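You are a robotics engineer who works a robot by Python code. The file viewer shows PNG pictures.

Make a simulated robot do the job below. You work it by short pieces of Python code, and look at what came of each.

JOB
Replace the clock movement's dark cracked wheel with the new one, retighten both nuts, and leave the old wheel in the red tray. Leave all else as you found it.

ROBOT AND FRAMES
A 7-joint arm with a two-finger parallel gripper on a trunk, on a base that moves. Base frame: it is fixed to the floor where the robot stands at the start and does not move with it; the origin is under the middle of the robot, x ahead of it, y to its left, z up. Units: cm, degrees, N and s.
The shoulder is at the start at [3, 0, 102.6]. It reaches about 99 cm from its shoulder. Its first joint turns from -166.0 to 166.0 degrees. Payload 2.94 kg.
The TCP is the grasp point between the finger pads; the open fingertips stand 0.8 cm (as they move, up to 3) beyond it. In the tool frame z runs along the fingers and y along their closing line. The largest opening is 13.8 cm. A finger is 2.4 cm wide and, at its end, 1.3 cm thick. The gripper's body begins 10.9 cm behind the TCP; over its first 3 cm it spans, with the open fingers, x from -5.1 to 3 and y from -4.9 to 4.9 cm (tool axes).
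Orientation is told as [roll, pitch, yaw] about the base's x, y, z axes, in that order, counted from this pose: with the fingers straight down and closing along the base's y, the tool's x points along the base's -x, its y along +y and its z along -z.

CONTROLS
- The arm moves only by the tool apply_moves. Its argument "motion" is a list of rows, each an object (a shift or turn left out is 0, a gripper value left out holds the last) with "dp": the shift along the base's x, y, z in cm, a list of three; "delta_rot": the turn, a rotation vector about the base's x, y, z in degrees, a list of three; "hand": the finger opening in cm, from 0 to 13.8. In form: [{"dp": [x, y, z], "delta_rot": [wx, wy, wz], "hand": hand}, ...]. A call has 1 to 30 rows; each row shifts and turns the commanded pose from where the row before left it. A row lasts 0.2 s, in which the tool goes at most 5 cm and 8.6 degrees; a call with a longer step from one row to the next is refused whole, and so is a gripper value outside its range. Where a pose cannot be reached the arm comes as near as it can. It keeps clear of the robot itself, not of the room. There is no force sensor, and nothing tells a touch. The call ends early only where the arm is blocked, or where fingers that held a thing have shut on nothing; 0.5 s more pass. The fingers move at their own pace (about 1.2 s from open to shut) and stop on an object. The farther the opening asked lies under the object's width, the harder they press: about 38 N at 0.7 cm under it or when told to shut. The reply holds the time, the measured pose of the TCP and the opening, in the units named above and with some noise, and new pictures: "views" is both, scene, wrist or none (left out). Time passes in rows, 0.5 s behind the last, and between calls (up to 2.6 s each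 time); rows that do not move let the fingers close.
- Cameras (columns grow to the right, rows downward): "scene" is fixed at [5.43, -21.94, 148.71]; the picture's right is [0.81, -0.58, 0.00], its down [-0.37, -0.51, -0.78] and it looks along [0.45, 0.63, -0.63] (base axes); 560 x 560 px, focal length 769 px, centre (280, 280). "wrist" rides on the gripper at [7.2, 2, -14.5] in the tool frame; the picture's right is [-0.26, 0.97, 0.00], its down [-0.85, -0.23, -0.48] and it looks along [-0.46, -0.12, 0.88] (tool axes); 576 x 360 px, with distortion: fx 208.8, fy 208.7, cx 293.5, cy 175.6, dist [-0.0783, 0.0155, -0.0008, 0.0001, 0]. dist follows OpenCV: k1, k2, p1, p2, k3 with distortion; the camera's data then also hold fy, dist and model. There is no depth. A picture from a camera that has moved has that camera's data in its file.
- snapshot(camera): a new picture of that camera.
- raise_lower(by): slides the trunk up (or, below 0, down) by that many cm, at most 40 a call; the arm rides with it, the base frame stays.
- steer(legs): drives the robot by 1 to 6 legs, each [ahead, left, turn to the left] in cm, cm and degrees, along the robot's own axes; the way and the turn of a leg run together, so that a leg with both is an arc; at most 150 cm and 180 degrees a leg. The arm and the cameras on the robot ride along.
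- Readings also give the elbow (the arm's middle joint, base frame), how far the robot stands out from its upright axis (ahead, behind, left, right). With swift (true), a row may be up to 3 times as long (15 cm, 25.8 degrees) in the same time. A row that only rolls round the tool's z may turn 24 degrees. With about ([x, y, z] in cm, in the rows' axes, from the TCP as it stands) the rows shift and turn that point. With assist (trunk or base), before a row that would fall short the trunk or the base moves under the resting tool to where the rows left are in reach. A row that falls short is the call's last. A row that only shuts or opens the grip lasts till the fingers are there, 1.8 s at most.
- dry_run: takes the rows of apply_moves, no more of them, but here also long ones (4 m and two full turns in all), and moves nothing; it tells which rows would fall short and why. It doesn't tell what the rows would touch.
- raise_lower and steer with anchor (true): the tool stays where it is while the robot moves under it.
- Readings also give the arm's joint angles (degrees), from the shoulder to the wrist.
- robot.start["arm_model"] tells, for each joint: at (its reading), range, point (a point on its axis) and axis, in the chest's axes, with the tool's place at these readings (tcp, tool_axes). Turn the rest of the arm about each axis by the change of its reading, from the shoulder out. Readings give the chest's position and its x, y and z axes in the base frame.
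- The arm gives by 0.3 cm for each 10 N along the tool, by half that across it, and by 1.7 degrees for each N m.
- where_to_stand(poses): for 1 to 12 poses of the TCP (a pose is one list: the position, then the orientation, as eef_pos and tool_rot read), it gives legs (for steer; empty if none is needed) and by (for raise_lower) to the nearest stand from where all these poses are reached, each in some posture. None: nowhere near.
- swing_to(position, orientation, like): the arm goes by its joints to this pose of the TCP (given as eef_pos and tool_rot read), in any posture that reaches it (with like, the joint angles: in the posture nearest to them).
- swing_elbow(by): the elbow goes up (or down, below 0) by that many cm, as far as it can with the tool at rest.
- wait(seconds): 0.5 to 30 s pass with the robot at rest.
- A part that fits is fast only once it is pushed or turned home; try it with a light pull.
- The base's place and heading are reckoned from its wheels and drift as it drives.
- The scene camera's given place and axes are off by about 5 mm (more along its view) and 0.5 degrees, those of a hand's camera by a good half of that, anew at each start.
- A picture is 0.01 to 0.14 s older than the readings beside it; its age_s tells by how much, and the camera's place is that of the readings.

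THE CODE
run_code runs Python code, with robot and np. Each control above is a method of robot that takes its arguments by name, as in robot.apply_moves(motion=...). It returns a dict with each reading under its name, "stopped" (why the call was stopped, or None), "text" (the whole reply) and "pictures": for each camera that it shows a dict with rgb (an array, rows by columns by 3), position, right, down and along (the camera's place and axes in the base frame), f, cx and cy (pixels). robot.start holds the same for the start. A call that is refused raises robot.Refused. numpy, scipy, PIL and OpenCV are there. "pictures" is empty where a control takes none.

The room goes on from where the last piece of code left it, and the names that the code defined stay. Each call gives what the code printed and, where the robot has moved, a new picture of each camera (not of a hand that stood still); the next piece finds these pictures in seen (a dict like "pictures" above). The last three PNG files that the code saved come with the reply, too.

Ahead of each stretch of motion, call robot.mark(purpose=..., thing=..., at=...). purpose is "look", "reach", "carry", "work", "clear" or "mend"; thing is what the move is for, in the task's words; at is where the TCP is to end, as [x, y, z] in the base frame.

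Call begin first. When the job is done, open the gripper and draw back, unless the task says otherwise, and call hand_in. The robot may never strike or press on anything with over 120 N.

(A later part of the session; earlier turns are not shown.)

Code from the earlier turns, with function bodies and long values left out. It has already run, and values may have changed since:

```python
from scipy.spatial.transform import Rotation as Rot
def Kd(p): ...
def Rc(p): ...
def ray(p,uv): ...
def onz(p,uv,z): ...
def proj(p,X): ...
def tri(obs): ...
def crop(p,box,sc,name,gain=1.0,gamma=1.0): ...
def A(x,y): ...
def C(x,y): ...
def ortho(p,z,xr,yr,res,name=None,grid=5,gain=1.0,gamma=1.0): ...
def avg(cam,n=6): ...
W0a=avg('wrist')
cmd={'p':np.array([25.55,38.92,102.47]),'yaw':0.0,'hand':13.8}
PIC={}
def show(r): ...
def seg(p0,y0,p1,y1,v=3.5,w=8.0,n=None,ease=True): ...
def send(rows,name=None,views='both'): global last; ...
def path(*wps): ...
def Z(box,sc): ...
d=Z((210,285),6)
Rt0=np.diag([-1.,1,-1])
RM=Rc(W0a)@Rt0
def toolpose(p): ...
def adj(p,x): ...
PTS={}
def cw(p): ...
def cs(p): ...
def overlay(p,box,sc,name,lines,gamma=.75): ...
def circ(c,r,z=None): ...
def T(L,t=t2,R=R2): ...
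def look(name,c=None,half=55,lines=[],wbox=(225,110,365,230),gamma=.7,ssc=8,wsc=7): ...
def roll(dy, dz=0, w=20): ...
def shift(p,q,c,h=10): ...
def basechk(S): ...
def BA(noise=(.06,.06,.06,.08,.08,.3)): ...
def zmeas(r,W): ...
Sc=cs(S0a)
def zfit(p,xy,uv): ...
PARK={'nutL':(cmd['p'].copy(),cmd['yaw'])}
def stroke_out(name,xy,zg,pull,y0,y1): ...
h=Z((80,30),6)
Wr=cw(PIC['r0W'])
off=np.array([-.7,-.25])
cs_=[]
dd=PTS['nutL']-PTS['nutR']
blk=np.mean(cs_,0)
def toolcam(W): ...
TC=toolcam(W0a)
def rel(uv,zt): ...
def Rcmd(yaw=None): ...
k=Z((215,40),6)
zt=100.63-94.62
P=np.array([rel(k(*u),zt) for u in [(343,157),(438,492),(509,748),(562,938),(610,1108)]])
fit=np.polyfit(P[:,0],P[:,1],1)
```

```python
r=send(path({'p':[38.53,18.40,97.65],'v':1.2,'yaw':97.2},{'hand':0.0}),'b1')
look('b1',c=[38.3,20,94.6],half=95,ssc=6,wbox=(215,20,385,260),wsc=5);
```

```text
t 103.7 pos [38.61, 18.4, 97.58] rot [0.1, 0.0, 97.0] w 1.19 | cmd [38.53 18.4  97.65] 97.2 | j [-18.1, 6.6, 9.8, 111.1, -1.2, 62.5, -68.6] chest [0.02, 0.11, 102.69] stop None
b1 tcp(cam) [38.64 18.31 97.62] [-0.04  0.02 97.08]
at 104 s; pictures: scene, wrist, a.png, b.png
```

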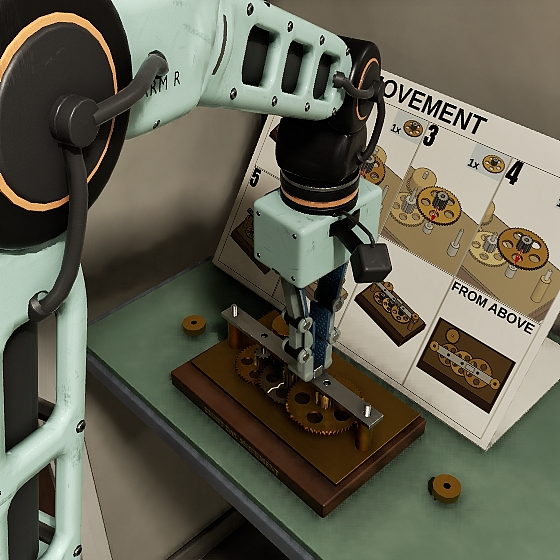

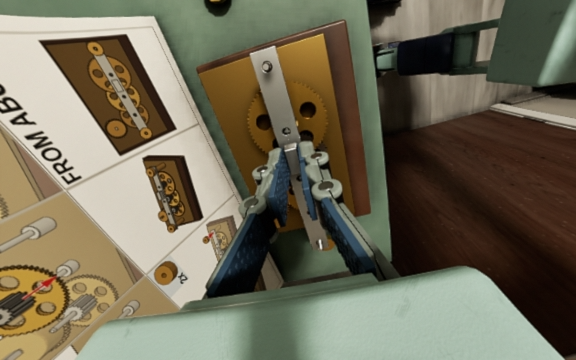

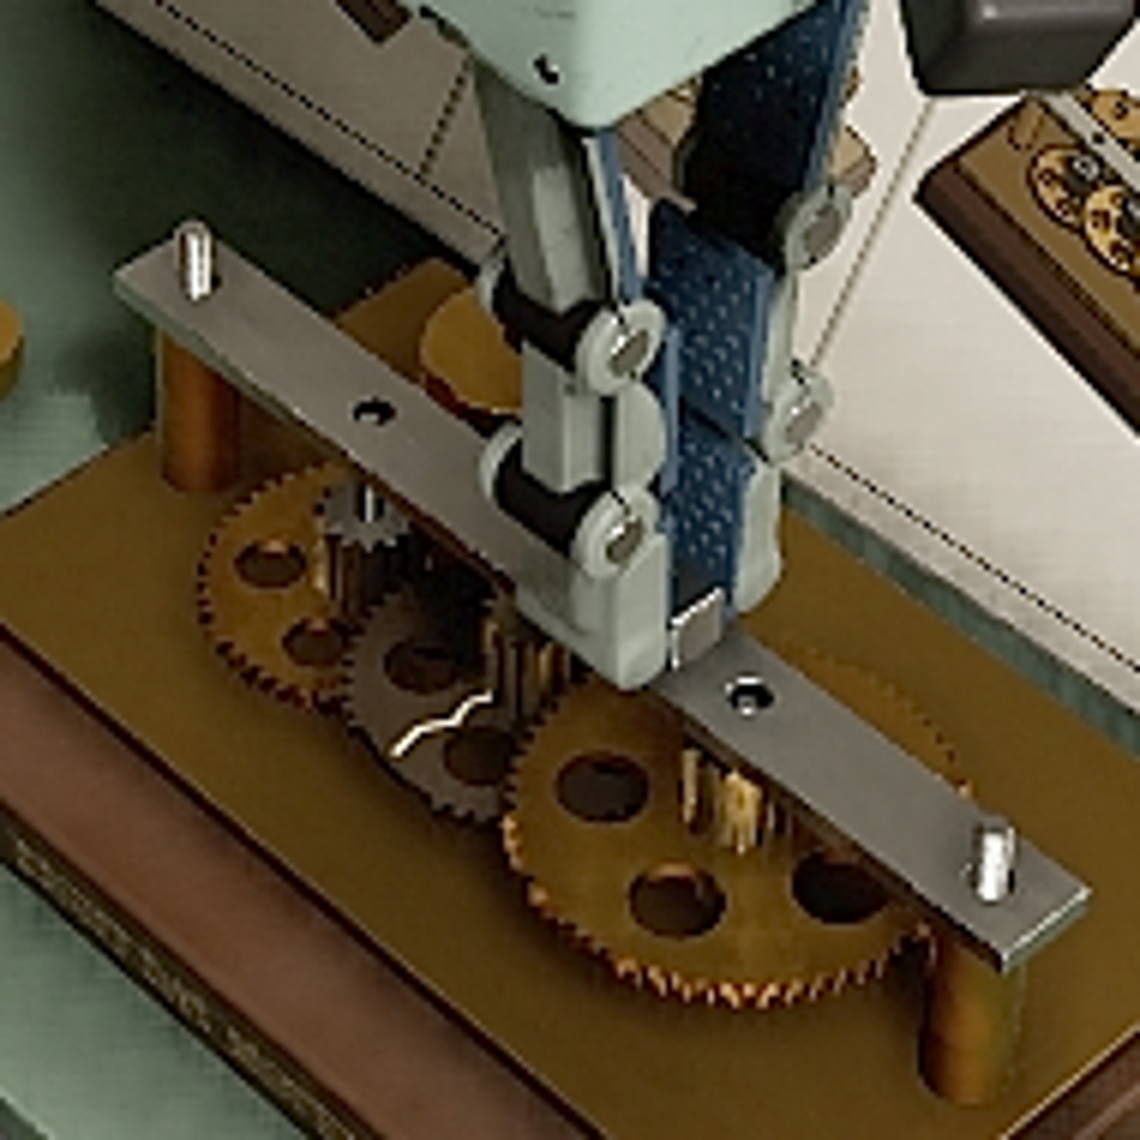

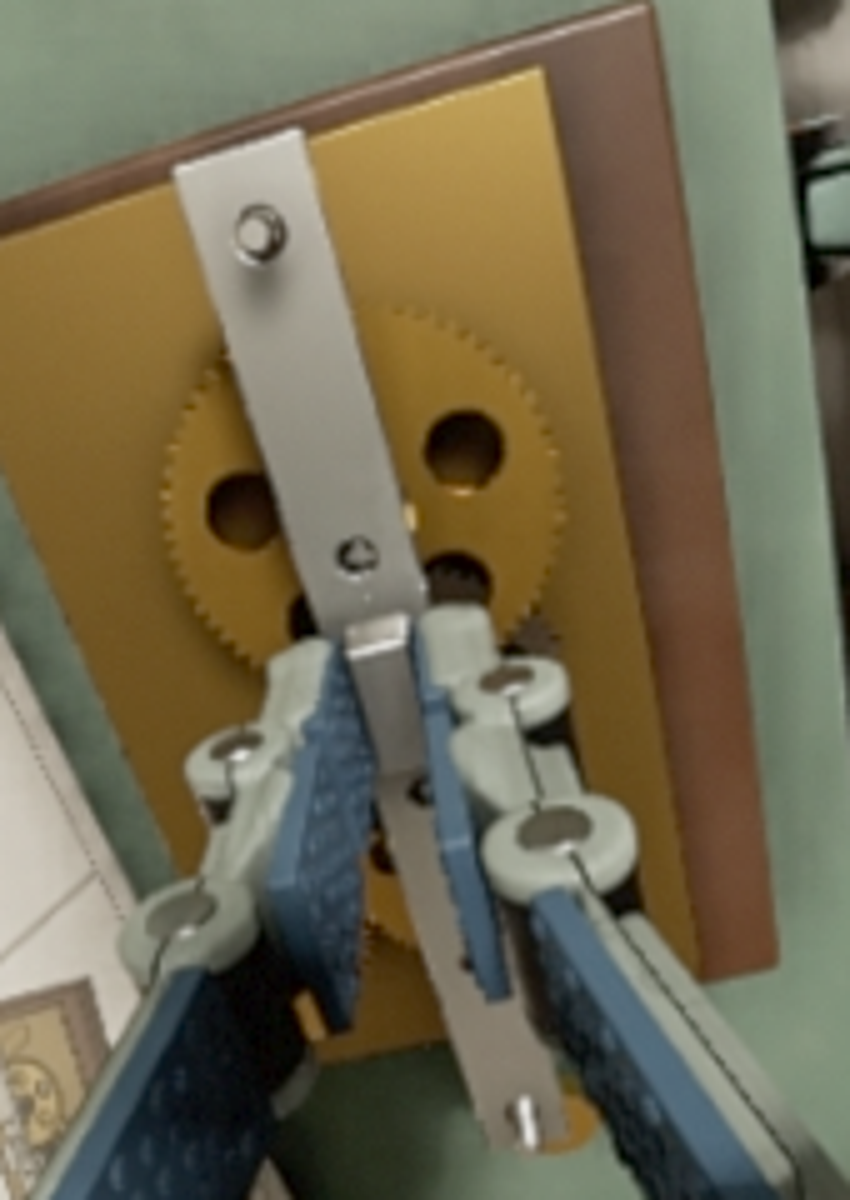

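```python
HOME={'bridge':(cmd['p'].copy(),cmd['yaw'])}
robot.mark(purpose='carry',thing='bridge',at=[37.5,-8,91])
r=send(path({'p':[38.53,18.40,99.85],'n':5}),'b2')
look('b2',c=[38.3,20,94.6],half=95,ssc=6,wbox=(215,20,385,260),wsc=5);basechk(PIC['b2S'])
```

```text
t 105.0 pos [38.62, 18.36, 99.95] rot [0.0, 0.1, 97.0] w 1.19 | cmd [38.53 18.4  99.85] 97.2 | j [-18.0, 5.3, 9.8, 108.7, -0.9, 66.1, -68.8] chest [0.02, 0.11, 102.69] stop None
b2 tcp(cam) [38.67 18.42 99.76] [ 0.08  0.03 96.86]
bFR [ 0.34 -0.48  0.99]; nutR None; piv3 None; piv1 None; pBR [-0.81 -0.35  0.98]; key [-0.82 11.35  0.43]; bFL [-0.57  0.3   0.99];
at 105 s; pictures: scene, wrist, a.png, b.png
```

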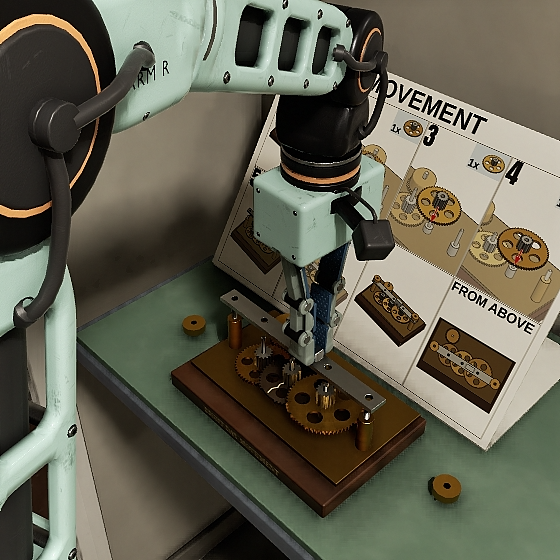

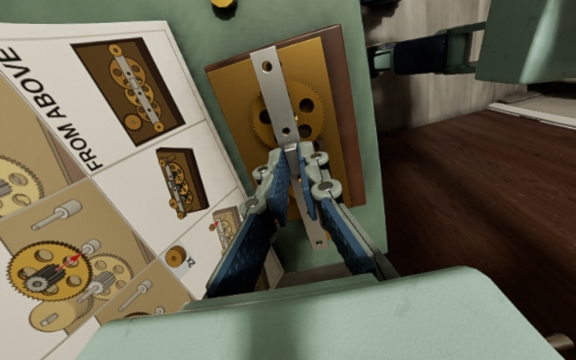

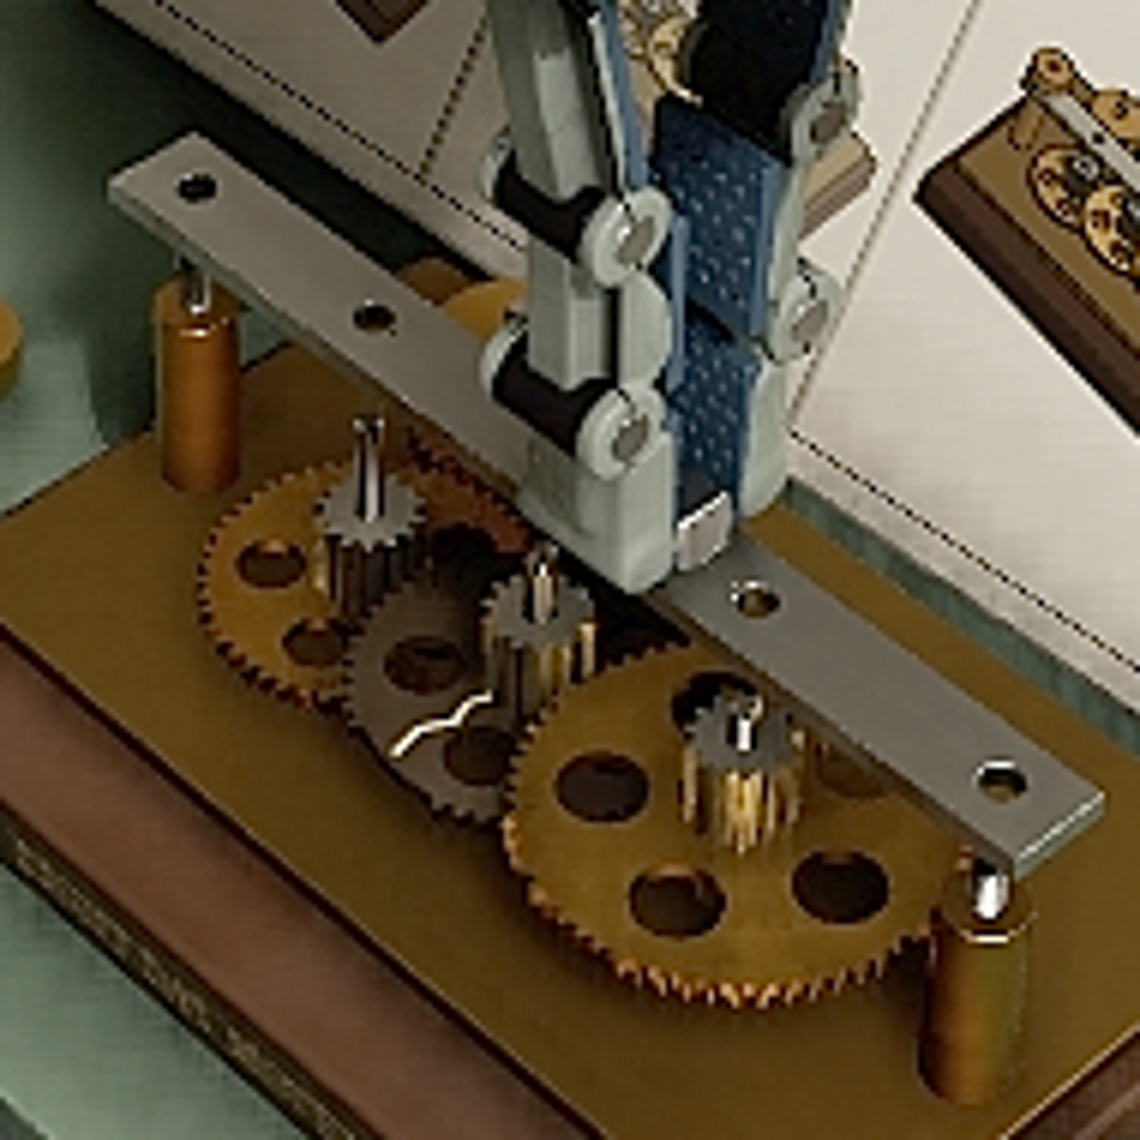

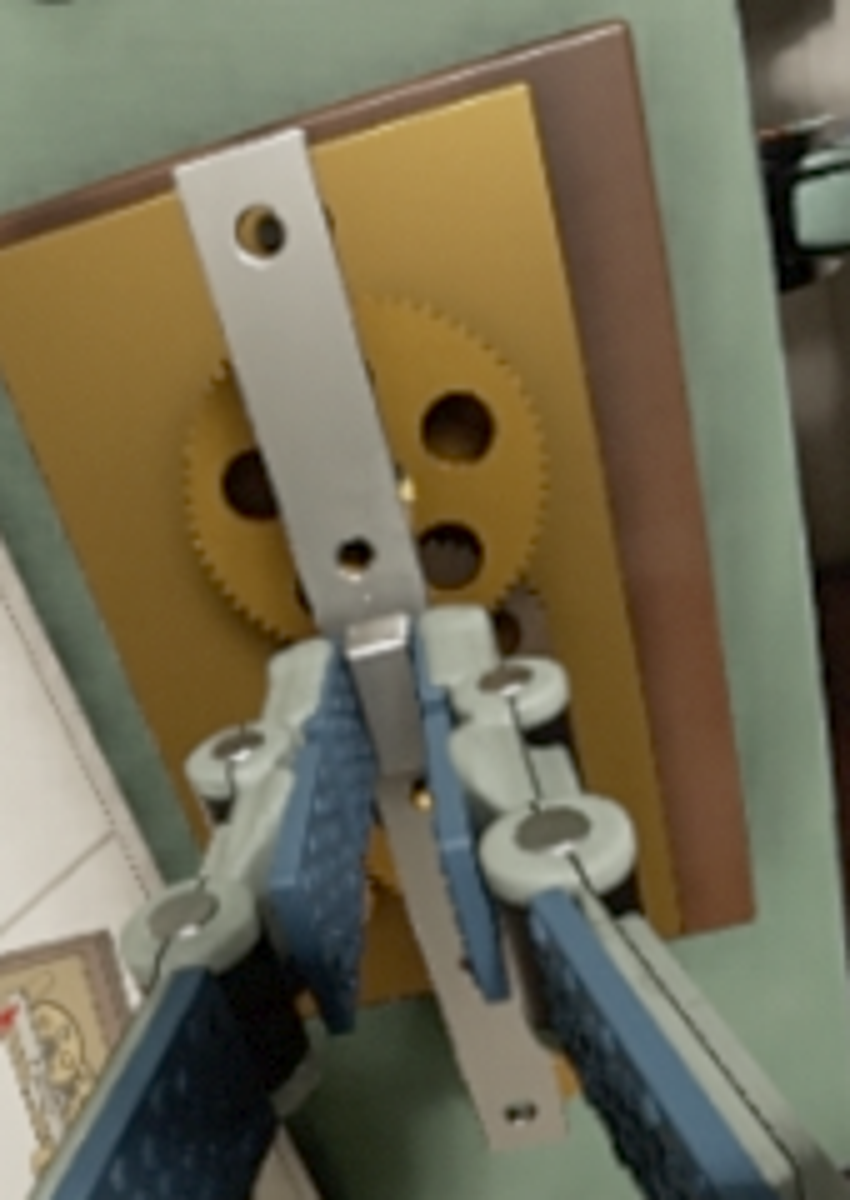

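```python
print('tray rim',[onz(Wr,u,90.3) for u in [(478,193),(528,220),(487,256),(441,239)]])
r=send(path({'p':[38.53,18.40,101.3],'n':1},{'p':[37.8,-7.2,100.5],'n':7},{'p':[37.8,-7.3,92.0],'n':3,'ease':False},{'p':[37.8,-7.3,90.8],'n':4}),'b3')
look('b3',wbox=(215,20,385,260),wsc=4);
overlay(cs(PIC['b3S']),(215,290,395,460),7,'c.png',[[PTS['piv1']],[PTS['piv2']],[PTS['piv3']]])
```

```text
tray rim [array([ 46.34, -17.66,  90.3 ]), array([ 47.83, -30.74,  90.3 ]), array([ 38.68, -32.48,  90.3 ]), array([ 36.96, -20.42,  90.3 ])]
t 108.4 pos [37.84, -7.49, 90.81] rot [0.1, 0.0, 96.9] w 1.19 | cmd [37.8 -7.3 90.8] 97.2 | j [-5.2, 5.7, -18.1, 125.1, 2.4, 49.6, -111.3] chest [0.02, 0.1, 102.74] stop None
b3 tcp(cam) [37.85 -7.4  90.84] [ 0.13 -0.01 96.87]
at 108 s; pictures: scene, wrist, b.png, c.png
```

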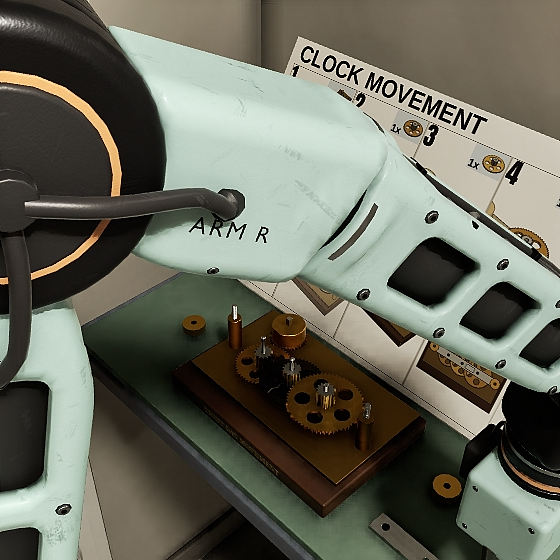

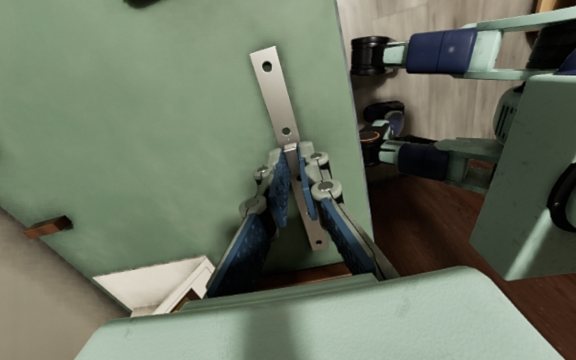

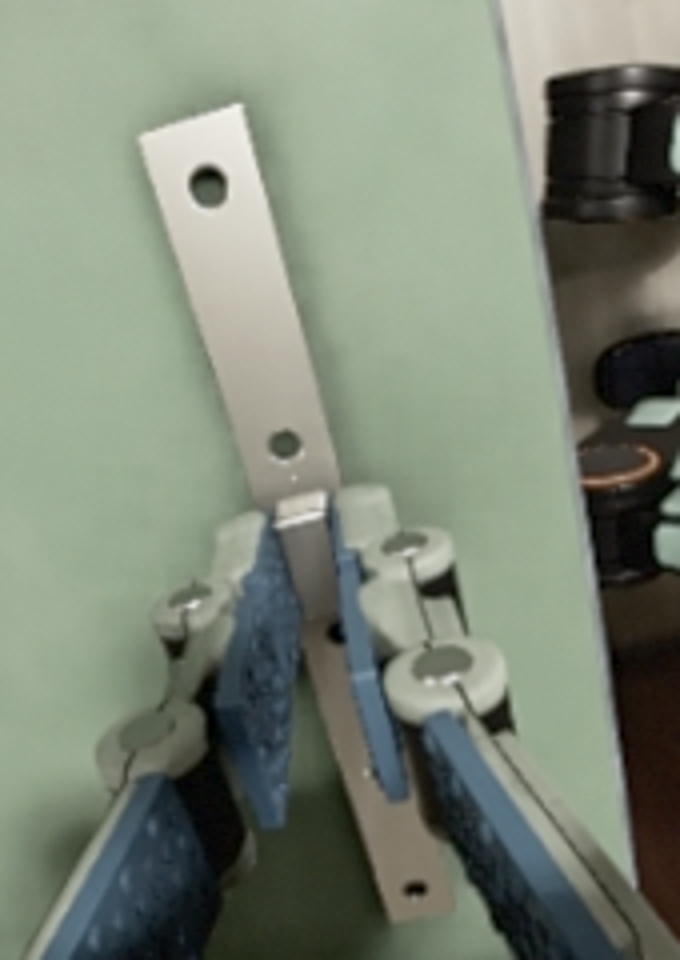

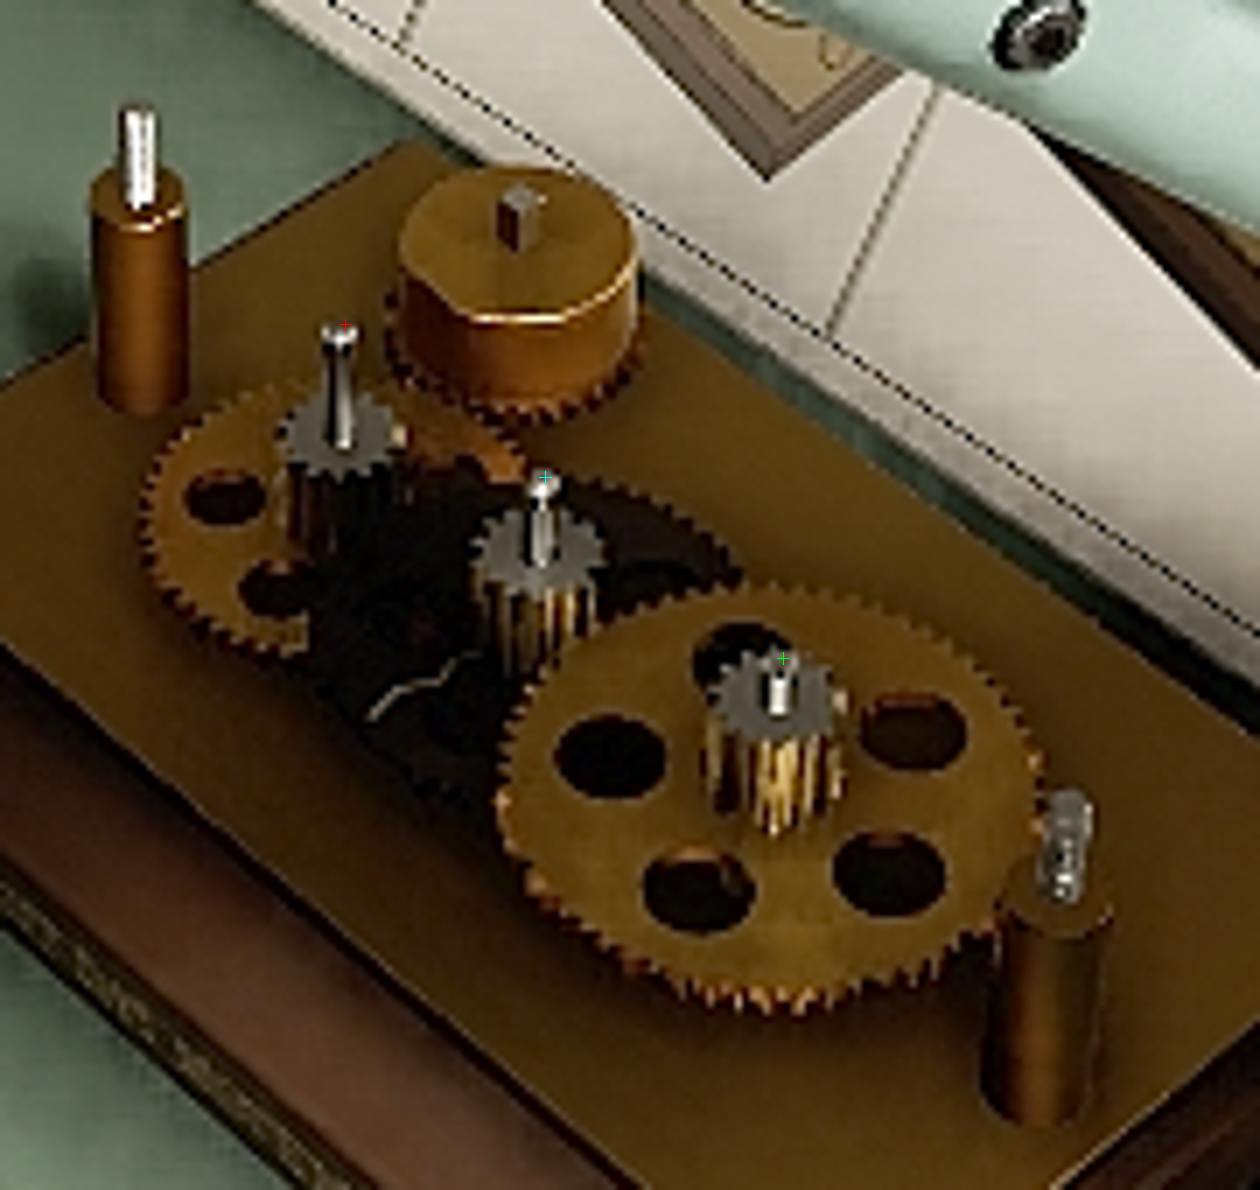

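```python
PARK['bridge']=(cmd['p'].copy(),cmd['yaw'])
m=Z((215,290),7)
AX={1:np.array([37.68,25.01]),2:np.array([38.21,20.78]),3:np.array([38.81,16.05])}
for n,i,u in [('pinion1',1,(341,432)),('pinion2',2,(541,550)),('pinion3',3,(779,700)),('disc3',3,(771,782)),('pin1',1,(340,335)),('pin2',2,(543,487))]: print(n,zfit(Sc,AX[i],m(*u)))
print('pillar',zfit(Sc,[37.12,29.53],m(139,195)),'stud',zfit(Sc,[37.12,29.53],m(137,110)))
robot.mark(purpose='clear',thing='bridge',at=[37.8,-7.3,99])
r=send(path({'hand':3.8}),'b4')
print(shift(PIC['b3W'],r['pictures']['wrist'],(267,66),8),shift(PIC['b3W'],r['pictures']['wrist'],(286,131),5))
r=send(path({'p':[37.8,-7.3,93],'n':1},{'p':[37.8,-5,99],'n':2}),'b5',views='none')
robot.mark(purpose='reach',thing='big wheel',at=[38.81,16.05,95.3])
r=send(path({'p':[38.2,5,100.6],'n':3},{'p':[38.81,16.05,100.0],'n':4},{'p':[38.81,16.05,98.3],'n':2}),'w3a')
look('w3a',c=[38.8,16,93],wbox=(215,40,385,230),wsc=6);
```

```text
pinion1 (np.float64(92.36000000000632), np.float64(0.16923287162608605))
pinion2 (np.float64(93.0900000000067), np.float64(0.2195922410326272))
pinion3 (np.float64(93.75000000000703), np.float64(0.1527919722624773))
disc3 (np.float64(92.07000000000617), np.float64(0.18759255186250076))
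pin1 (np.float64(94.35000000000734), np.float64(0.23008521520009764))
pin2 (np.float64(94.37000000000735), np.float64(0.2617268935880487))
pillar (np.float64(94.0800000000072), np.float64(0.45386661510979004)) stud (np.float64(95.80000000000808), np.float64(0.2867724072359816))
t 109.2 pos [37.85, -7.49, 90.81] rot [0.1, 0.1, 96.9] w 3.83 | cmd [37.8 -7.3 90.8] 97.2 | j [-5.2, 5.7, -18.0, 125.1, 2.4, 49.6, -111.2] chest [0.02, 0.11, 102.74] stop None
[-0.07  0.02  1.  ] [-0.01 -0.05  0.99]
t 110.3 pos [37.74, -5.06, 98.97] rot [0.0, 0.1, 97.0] w 3.83 | cmd [37.8 -5.  99. ] 97.2 | j [-7.7, -1.8, -15.5, 118.2, -0.6, 63.6, -104.5] chest [0.03, 0.11, 102.74] stop None
t 112.4 pos [38.86, 15.92, 98.24] rot [0.1, 0.1, 96.9] w 3.83 | cmd [38.81 16.05 98.3 ] 97.2 | j [-22.5, 5.0, 1.5, 111.7, -0.1, 63.4, -72.9] chest [0.02, 0.11, 102.74] stop None
w3a tcp(cam) [39.02 15.94 98.22] [ 0.1   0.01 96.93]
at 112 s; pictures: scene, wrist, a.png, b.png
```

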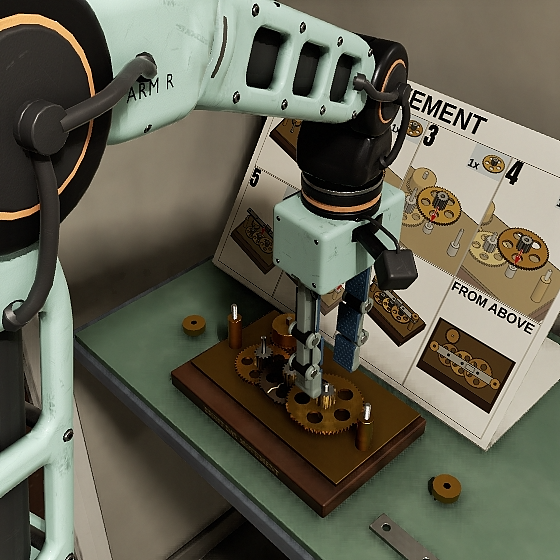

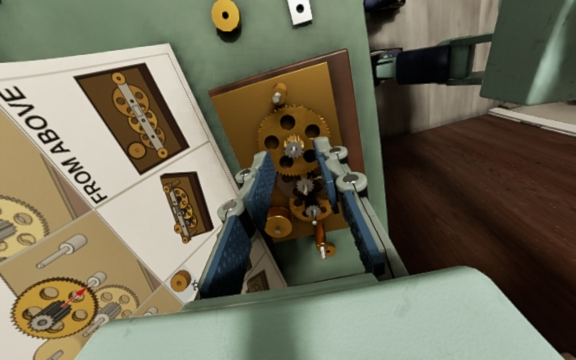

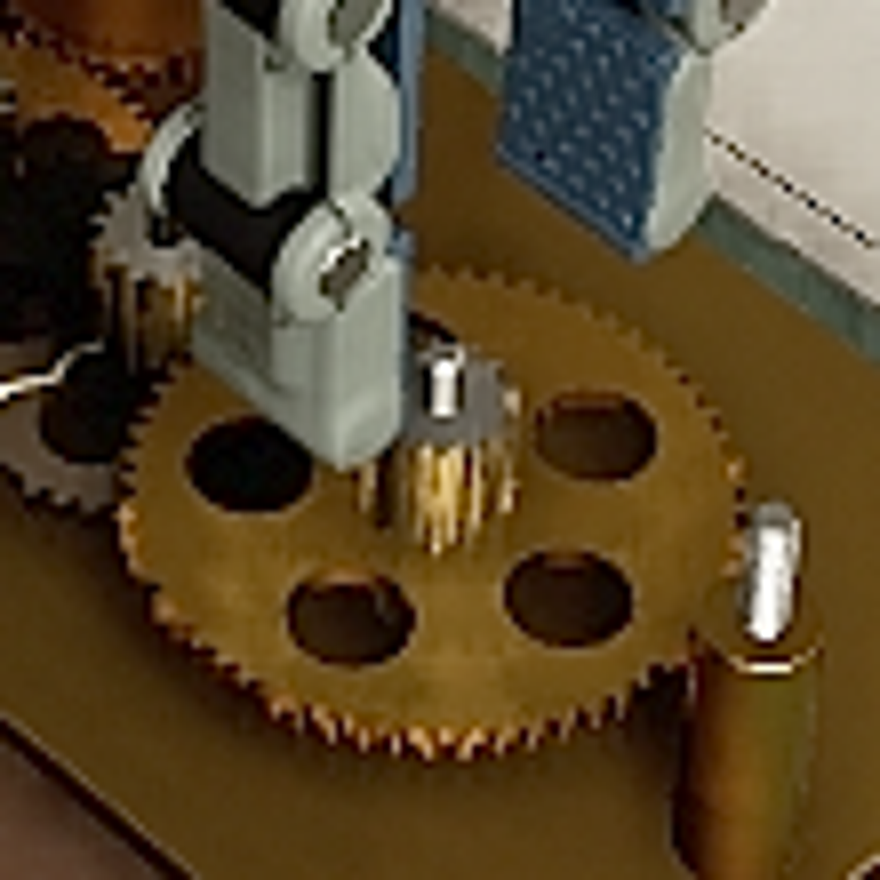

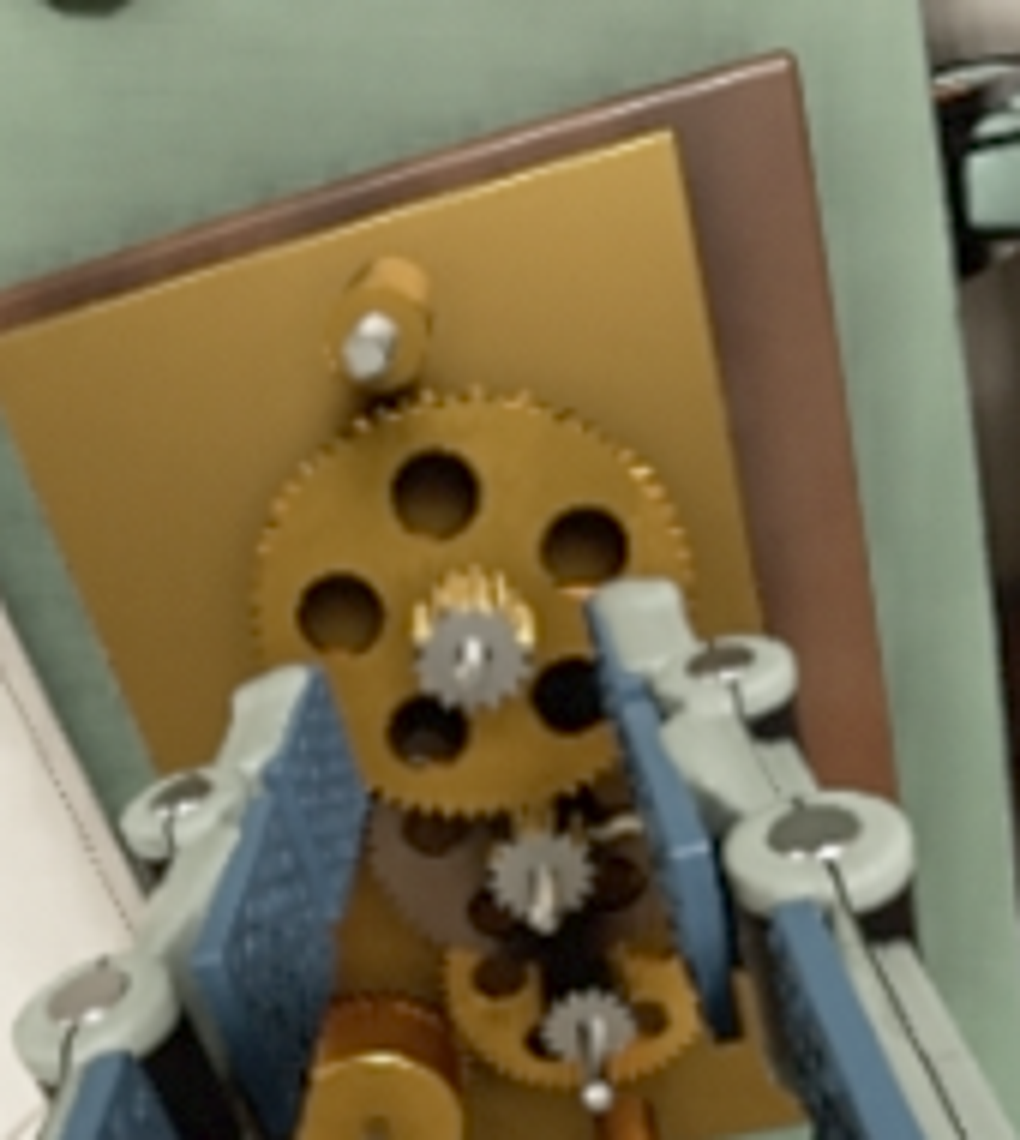

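```python
z0=98.23
for n,u,z in [('pinion3',(472,660),93.75),('pinion2',(541,876),93.07),('pinion1',(588,1028),92.37),('studR',(366,357),95.85),('pin1',(596,1097),94.37),('pin2',(543,918),94.37)]:
    q=rel(k(*u),z0-z);print(n,q,np.array([38.88,15.95,z0])+Rcmd(97)@q)
r=send(path({'p':[38.82,16.05,95.2],'v':1.2},{'hand':0.9}),'w3b')
look('w3b',c=[38.8,16,93],wbox=(215,40,385,230),wsc=6);
```

```text
pinion3 [-0.01  0.01  4.48] [38.86 15.96 93.75]
pinion2 [-4.66  0.07  5.16] [38.24 20.56 93.07]
pinion1 [-8.85  0.08  5.86] [37.72 24.72 92.37]
studR [ 5.16 -0.01  2.38] [39.52 10.83 95.85]
pin1 [-8.93  0.05  3.86] [37.74 24.8  94.37]
pin2 [-4.71  0.02  3.86] [38.28 20.62 94.37]
t 114.3 pos [38.8, 16.0, 95.18] rot [0.1, 0.1, 97.0] w 1.75 | cmd [38.82 16.05 95.2 ] 97.2 | j [-22.4, 6.9, 1.7, 114.9, -0.2, 58.3, -72.8] chest [0.02, 0.11, 102.74] stop None
w3b tcp(cam) [38.93 15.95 95.24] [ 0.03 -0.04 96.92]
at 114 s; pictures: scene, wrist, a.png, b.png
```

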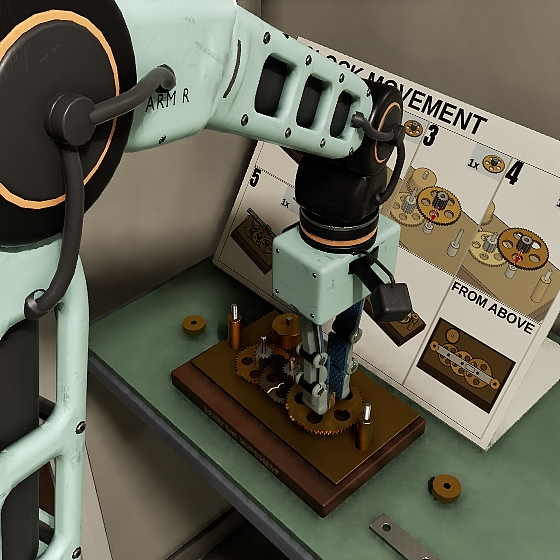

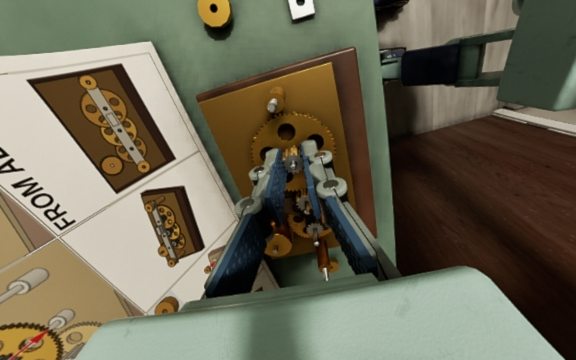

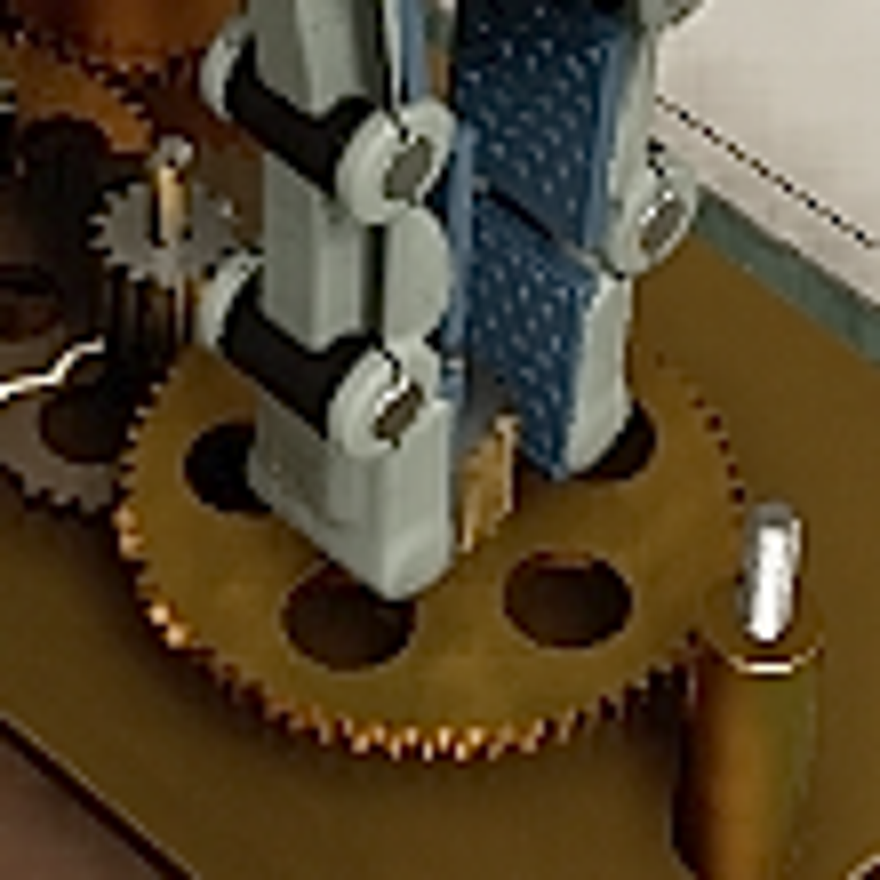

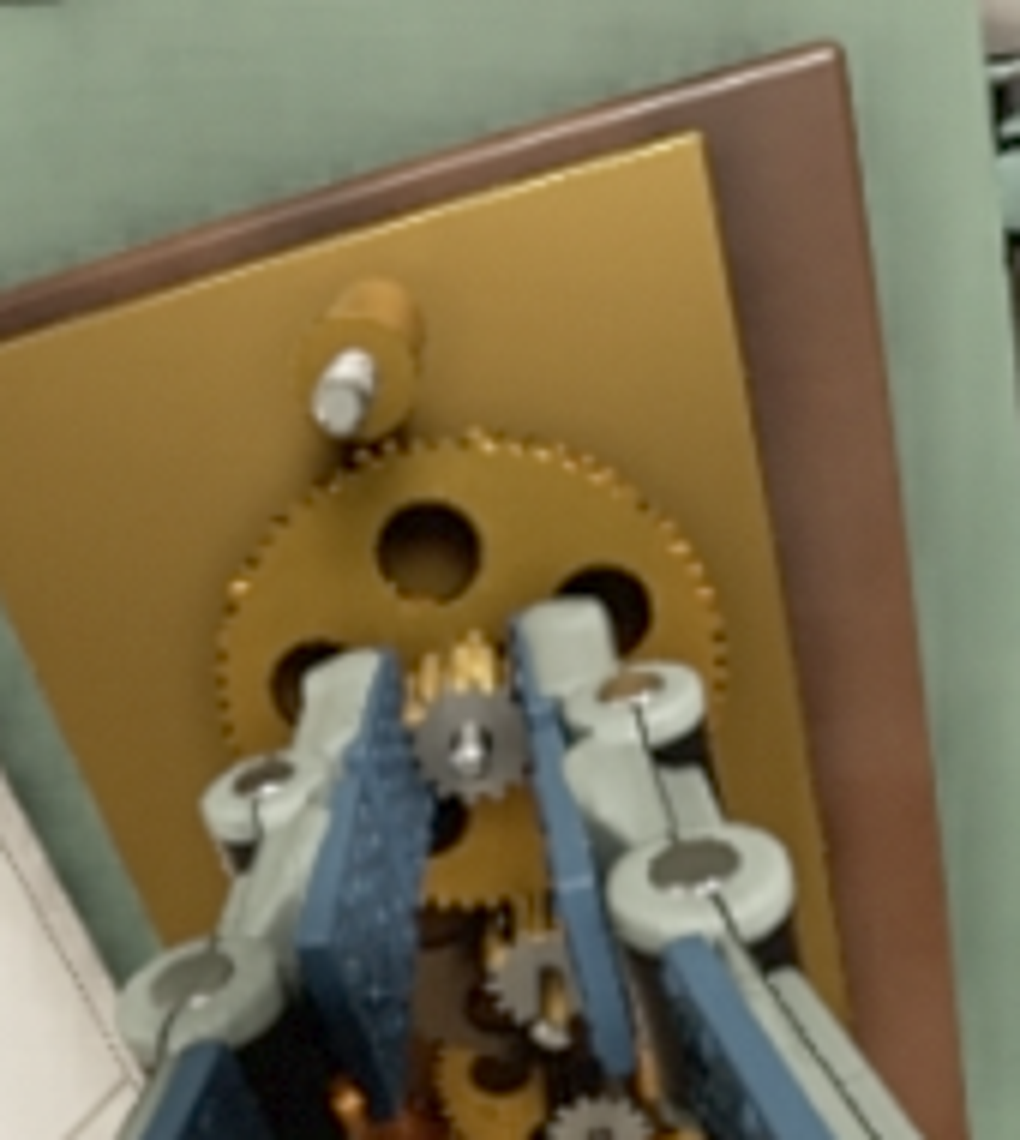

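```python
HOME['w3']=(cmd['p'].copy(),cmd['yaw'])
robot.mark(purpose='carry',thing='big wheel',at=[46,-5,91])
r=send(path({'p':[38.82,16.05,98.3],'n':6}),'w3c')
look('w3c',c=[38.8,16,93],wbox=(215,40,385,230),wsc=6);basechk(PIC['w3cS'])
```

```text
t 115.8 pos [38.88, 16.02, 98.44] rot [0.1, 0.1, 97.0] w 1.75 | cmd [38.82 16.05 98.3 ] 97.2 | j [-22.3, 4.9, 1.8, 111.8, -0.1, 63.4, -72.8] chest [0.02, 0.11, 102.74] stop None
w3c tcp(cam) [38.89 16.01 98.33] [ 0.01  0.   96.92]
bFR [ 0.34 -0.49  0.99]; nutR [ 3.87 -1.43  0.11]; piv3 None; piv1 None; pBR [-0.82 -0.35  0.98]; key [-2.85 -3.99  0.26]; bFL [-0.57  0.31  0.99];
at 116 s; pictures: scene, wrist, a.png, b.png
```

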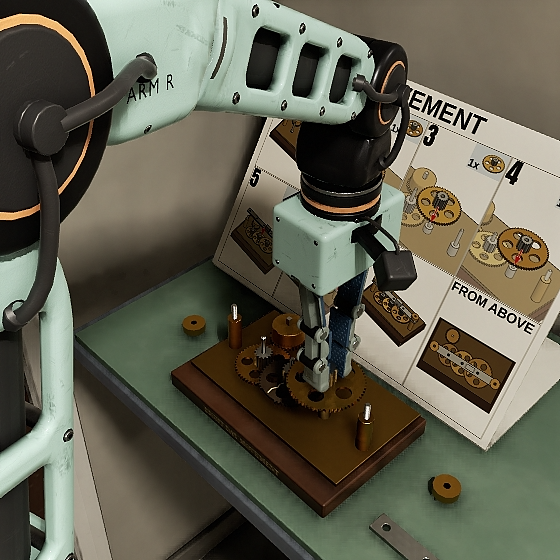

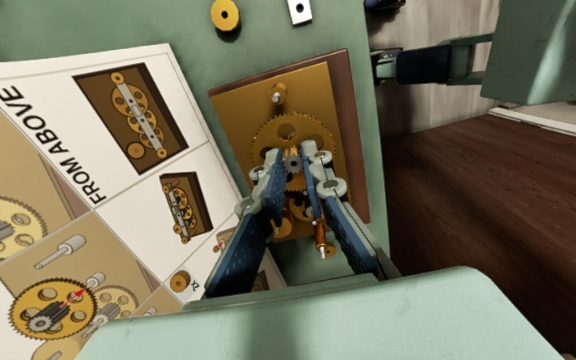

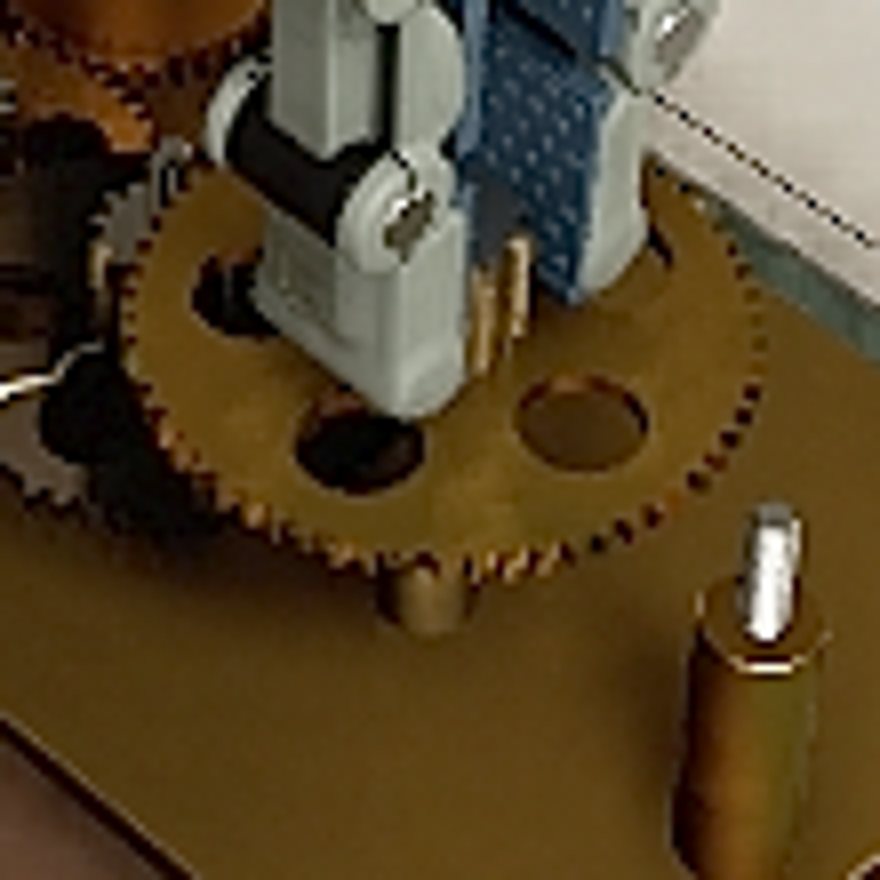

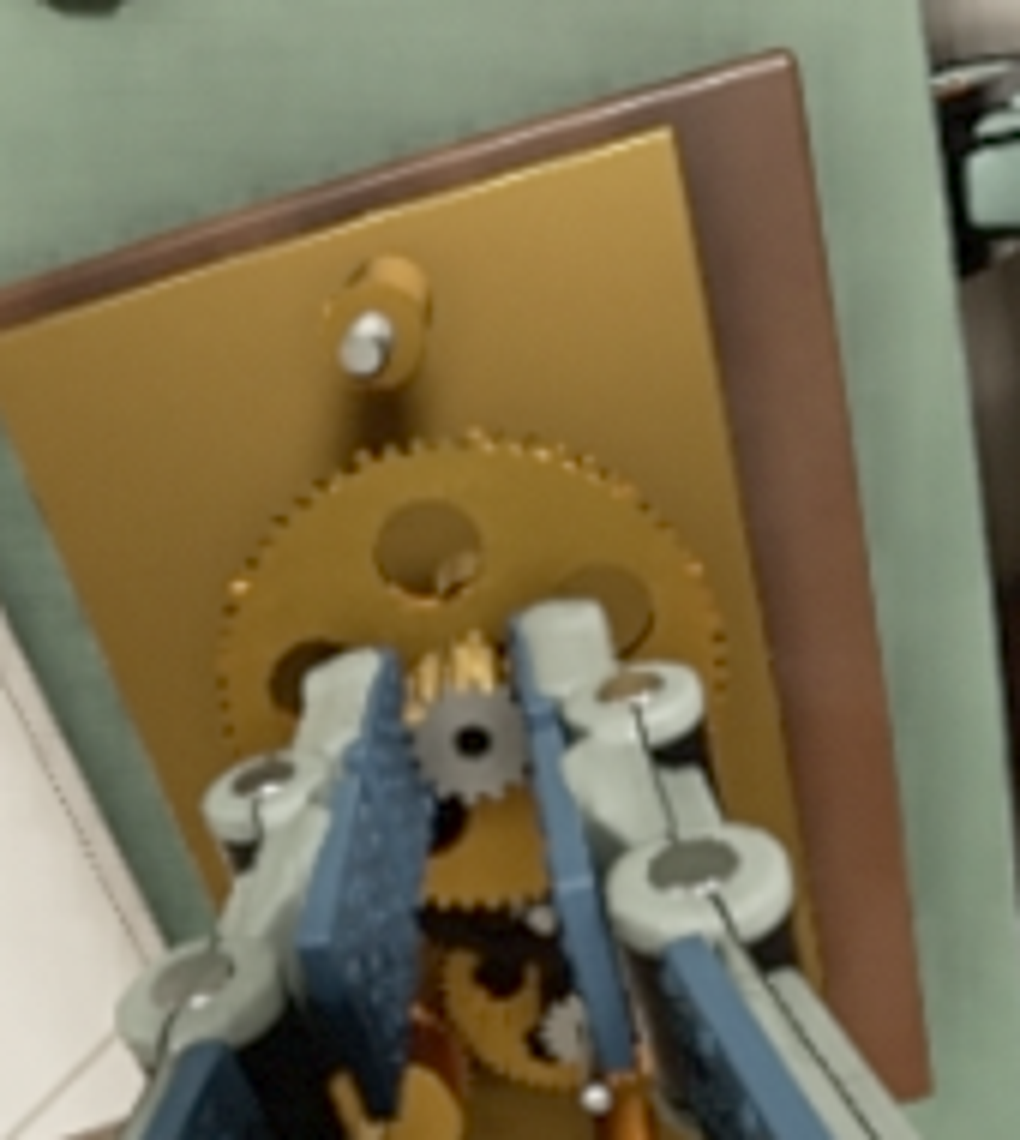

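```python
r=send(path({'p':[38.82,16.05,101.3],'n':2},{'p':[46.4,-4.3,100.5],'n':7},{'p':[46.5,-4.5,92.0],'n':3,'ease':False},{'p':[46.5,-4.5,90.8],'n':4}),'w3d')
look('w3d',wbox=(215,90,385,230),wsc=5);
overlay(cs(PIC['w3dS']),(215,290,395,460),7,'c.png',[],gamma=.55)
```

```text
t 119.3 pos [46.58, -4.5, 90.81] rot [0.0, 0.1, 97.0] w 1.75 | cmd [46.5 -4.5 90.8] 97.2 | j [-2.3, 16.9, -9.7, 109.8, 3.5, 53.5, -106.1] chest [0.02, 0.11, 102.74] stop None
w3d tcp(cam) [46.76 -4.6  90.71] [-0.02  0.09 97.  ]
at 119 s; pictures: scene, wrist, a.png, b.png, c.png
```

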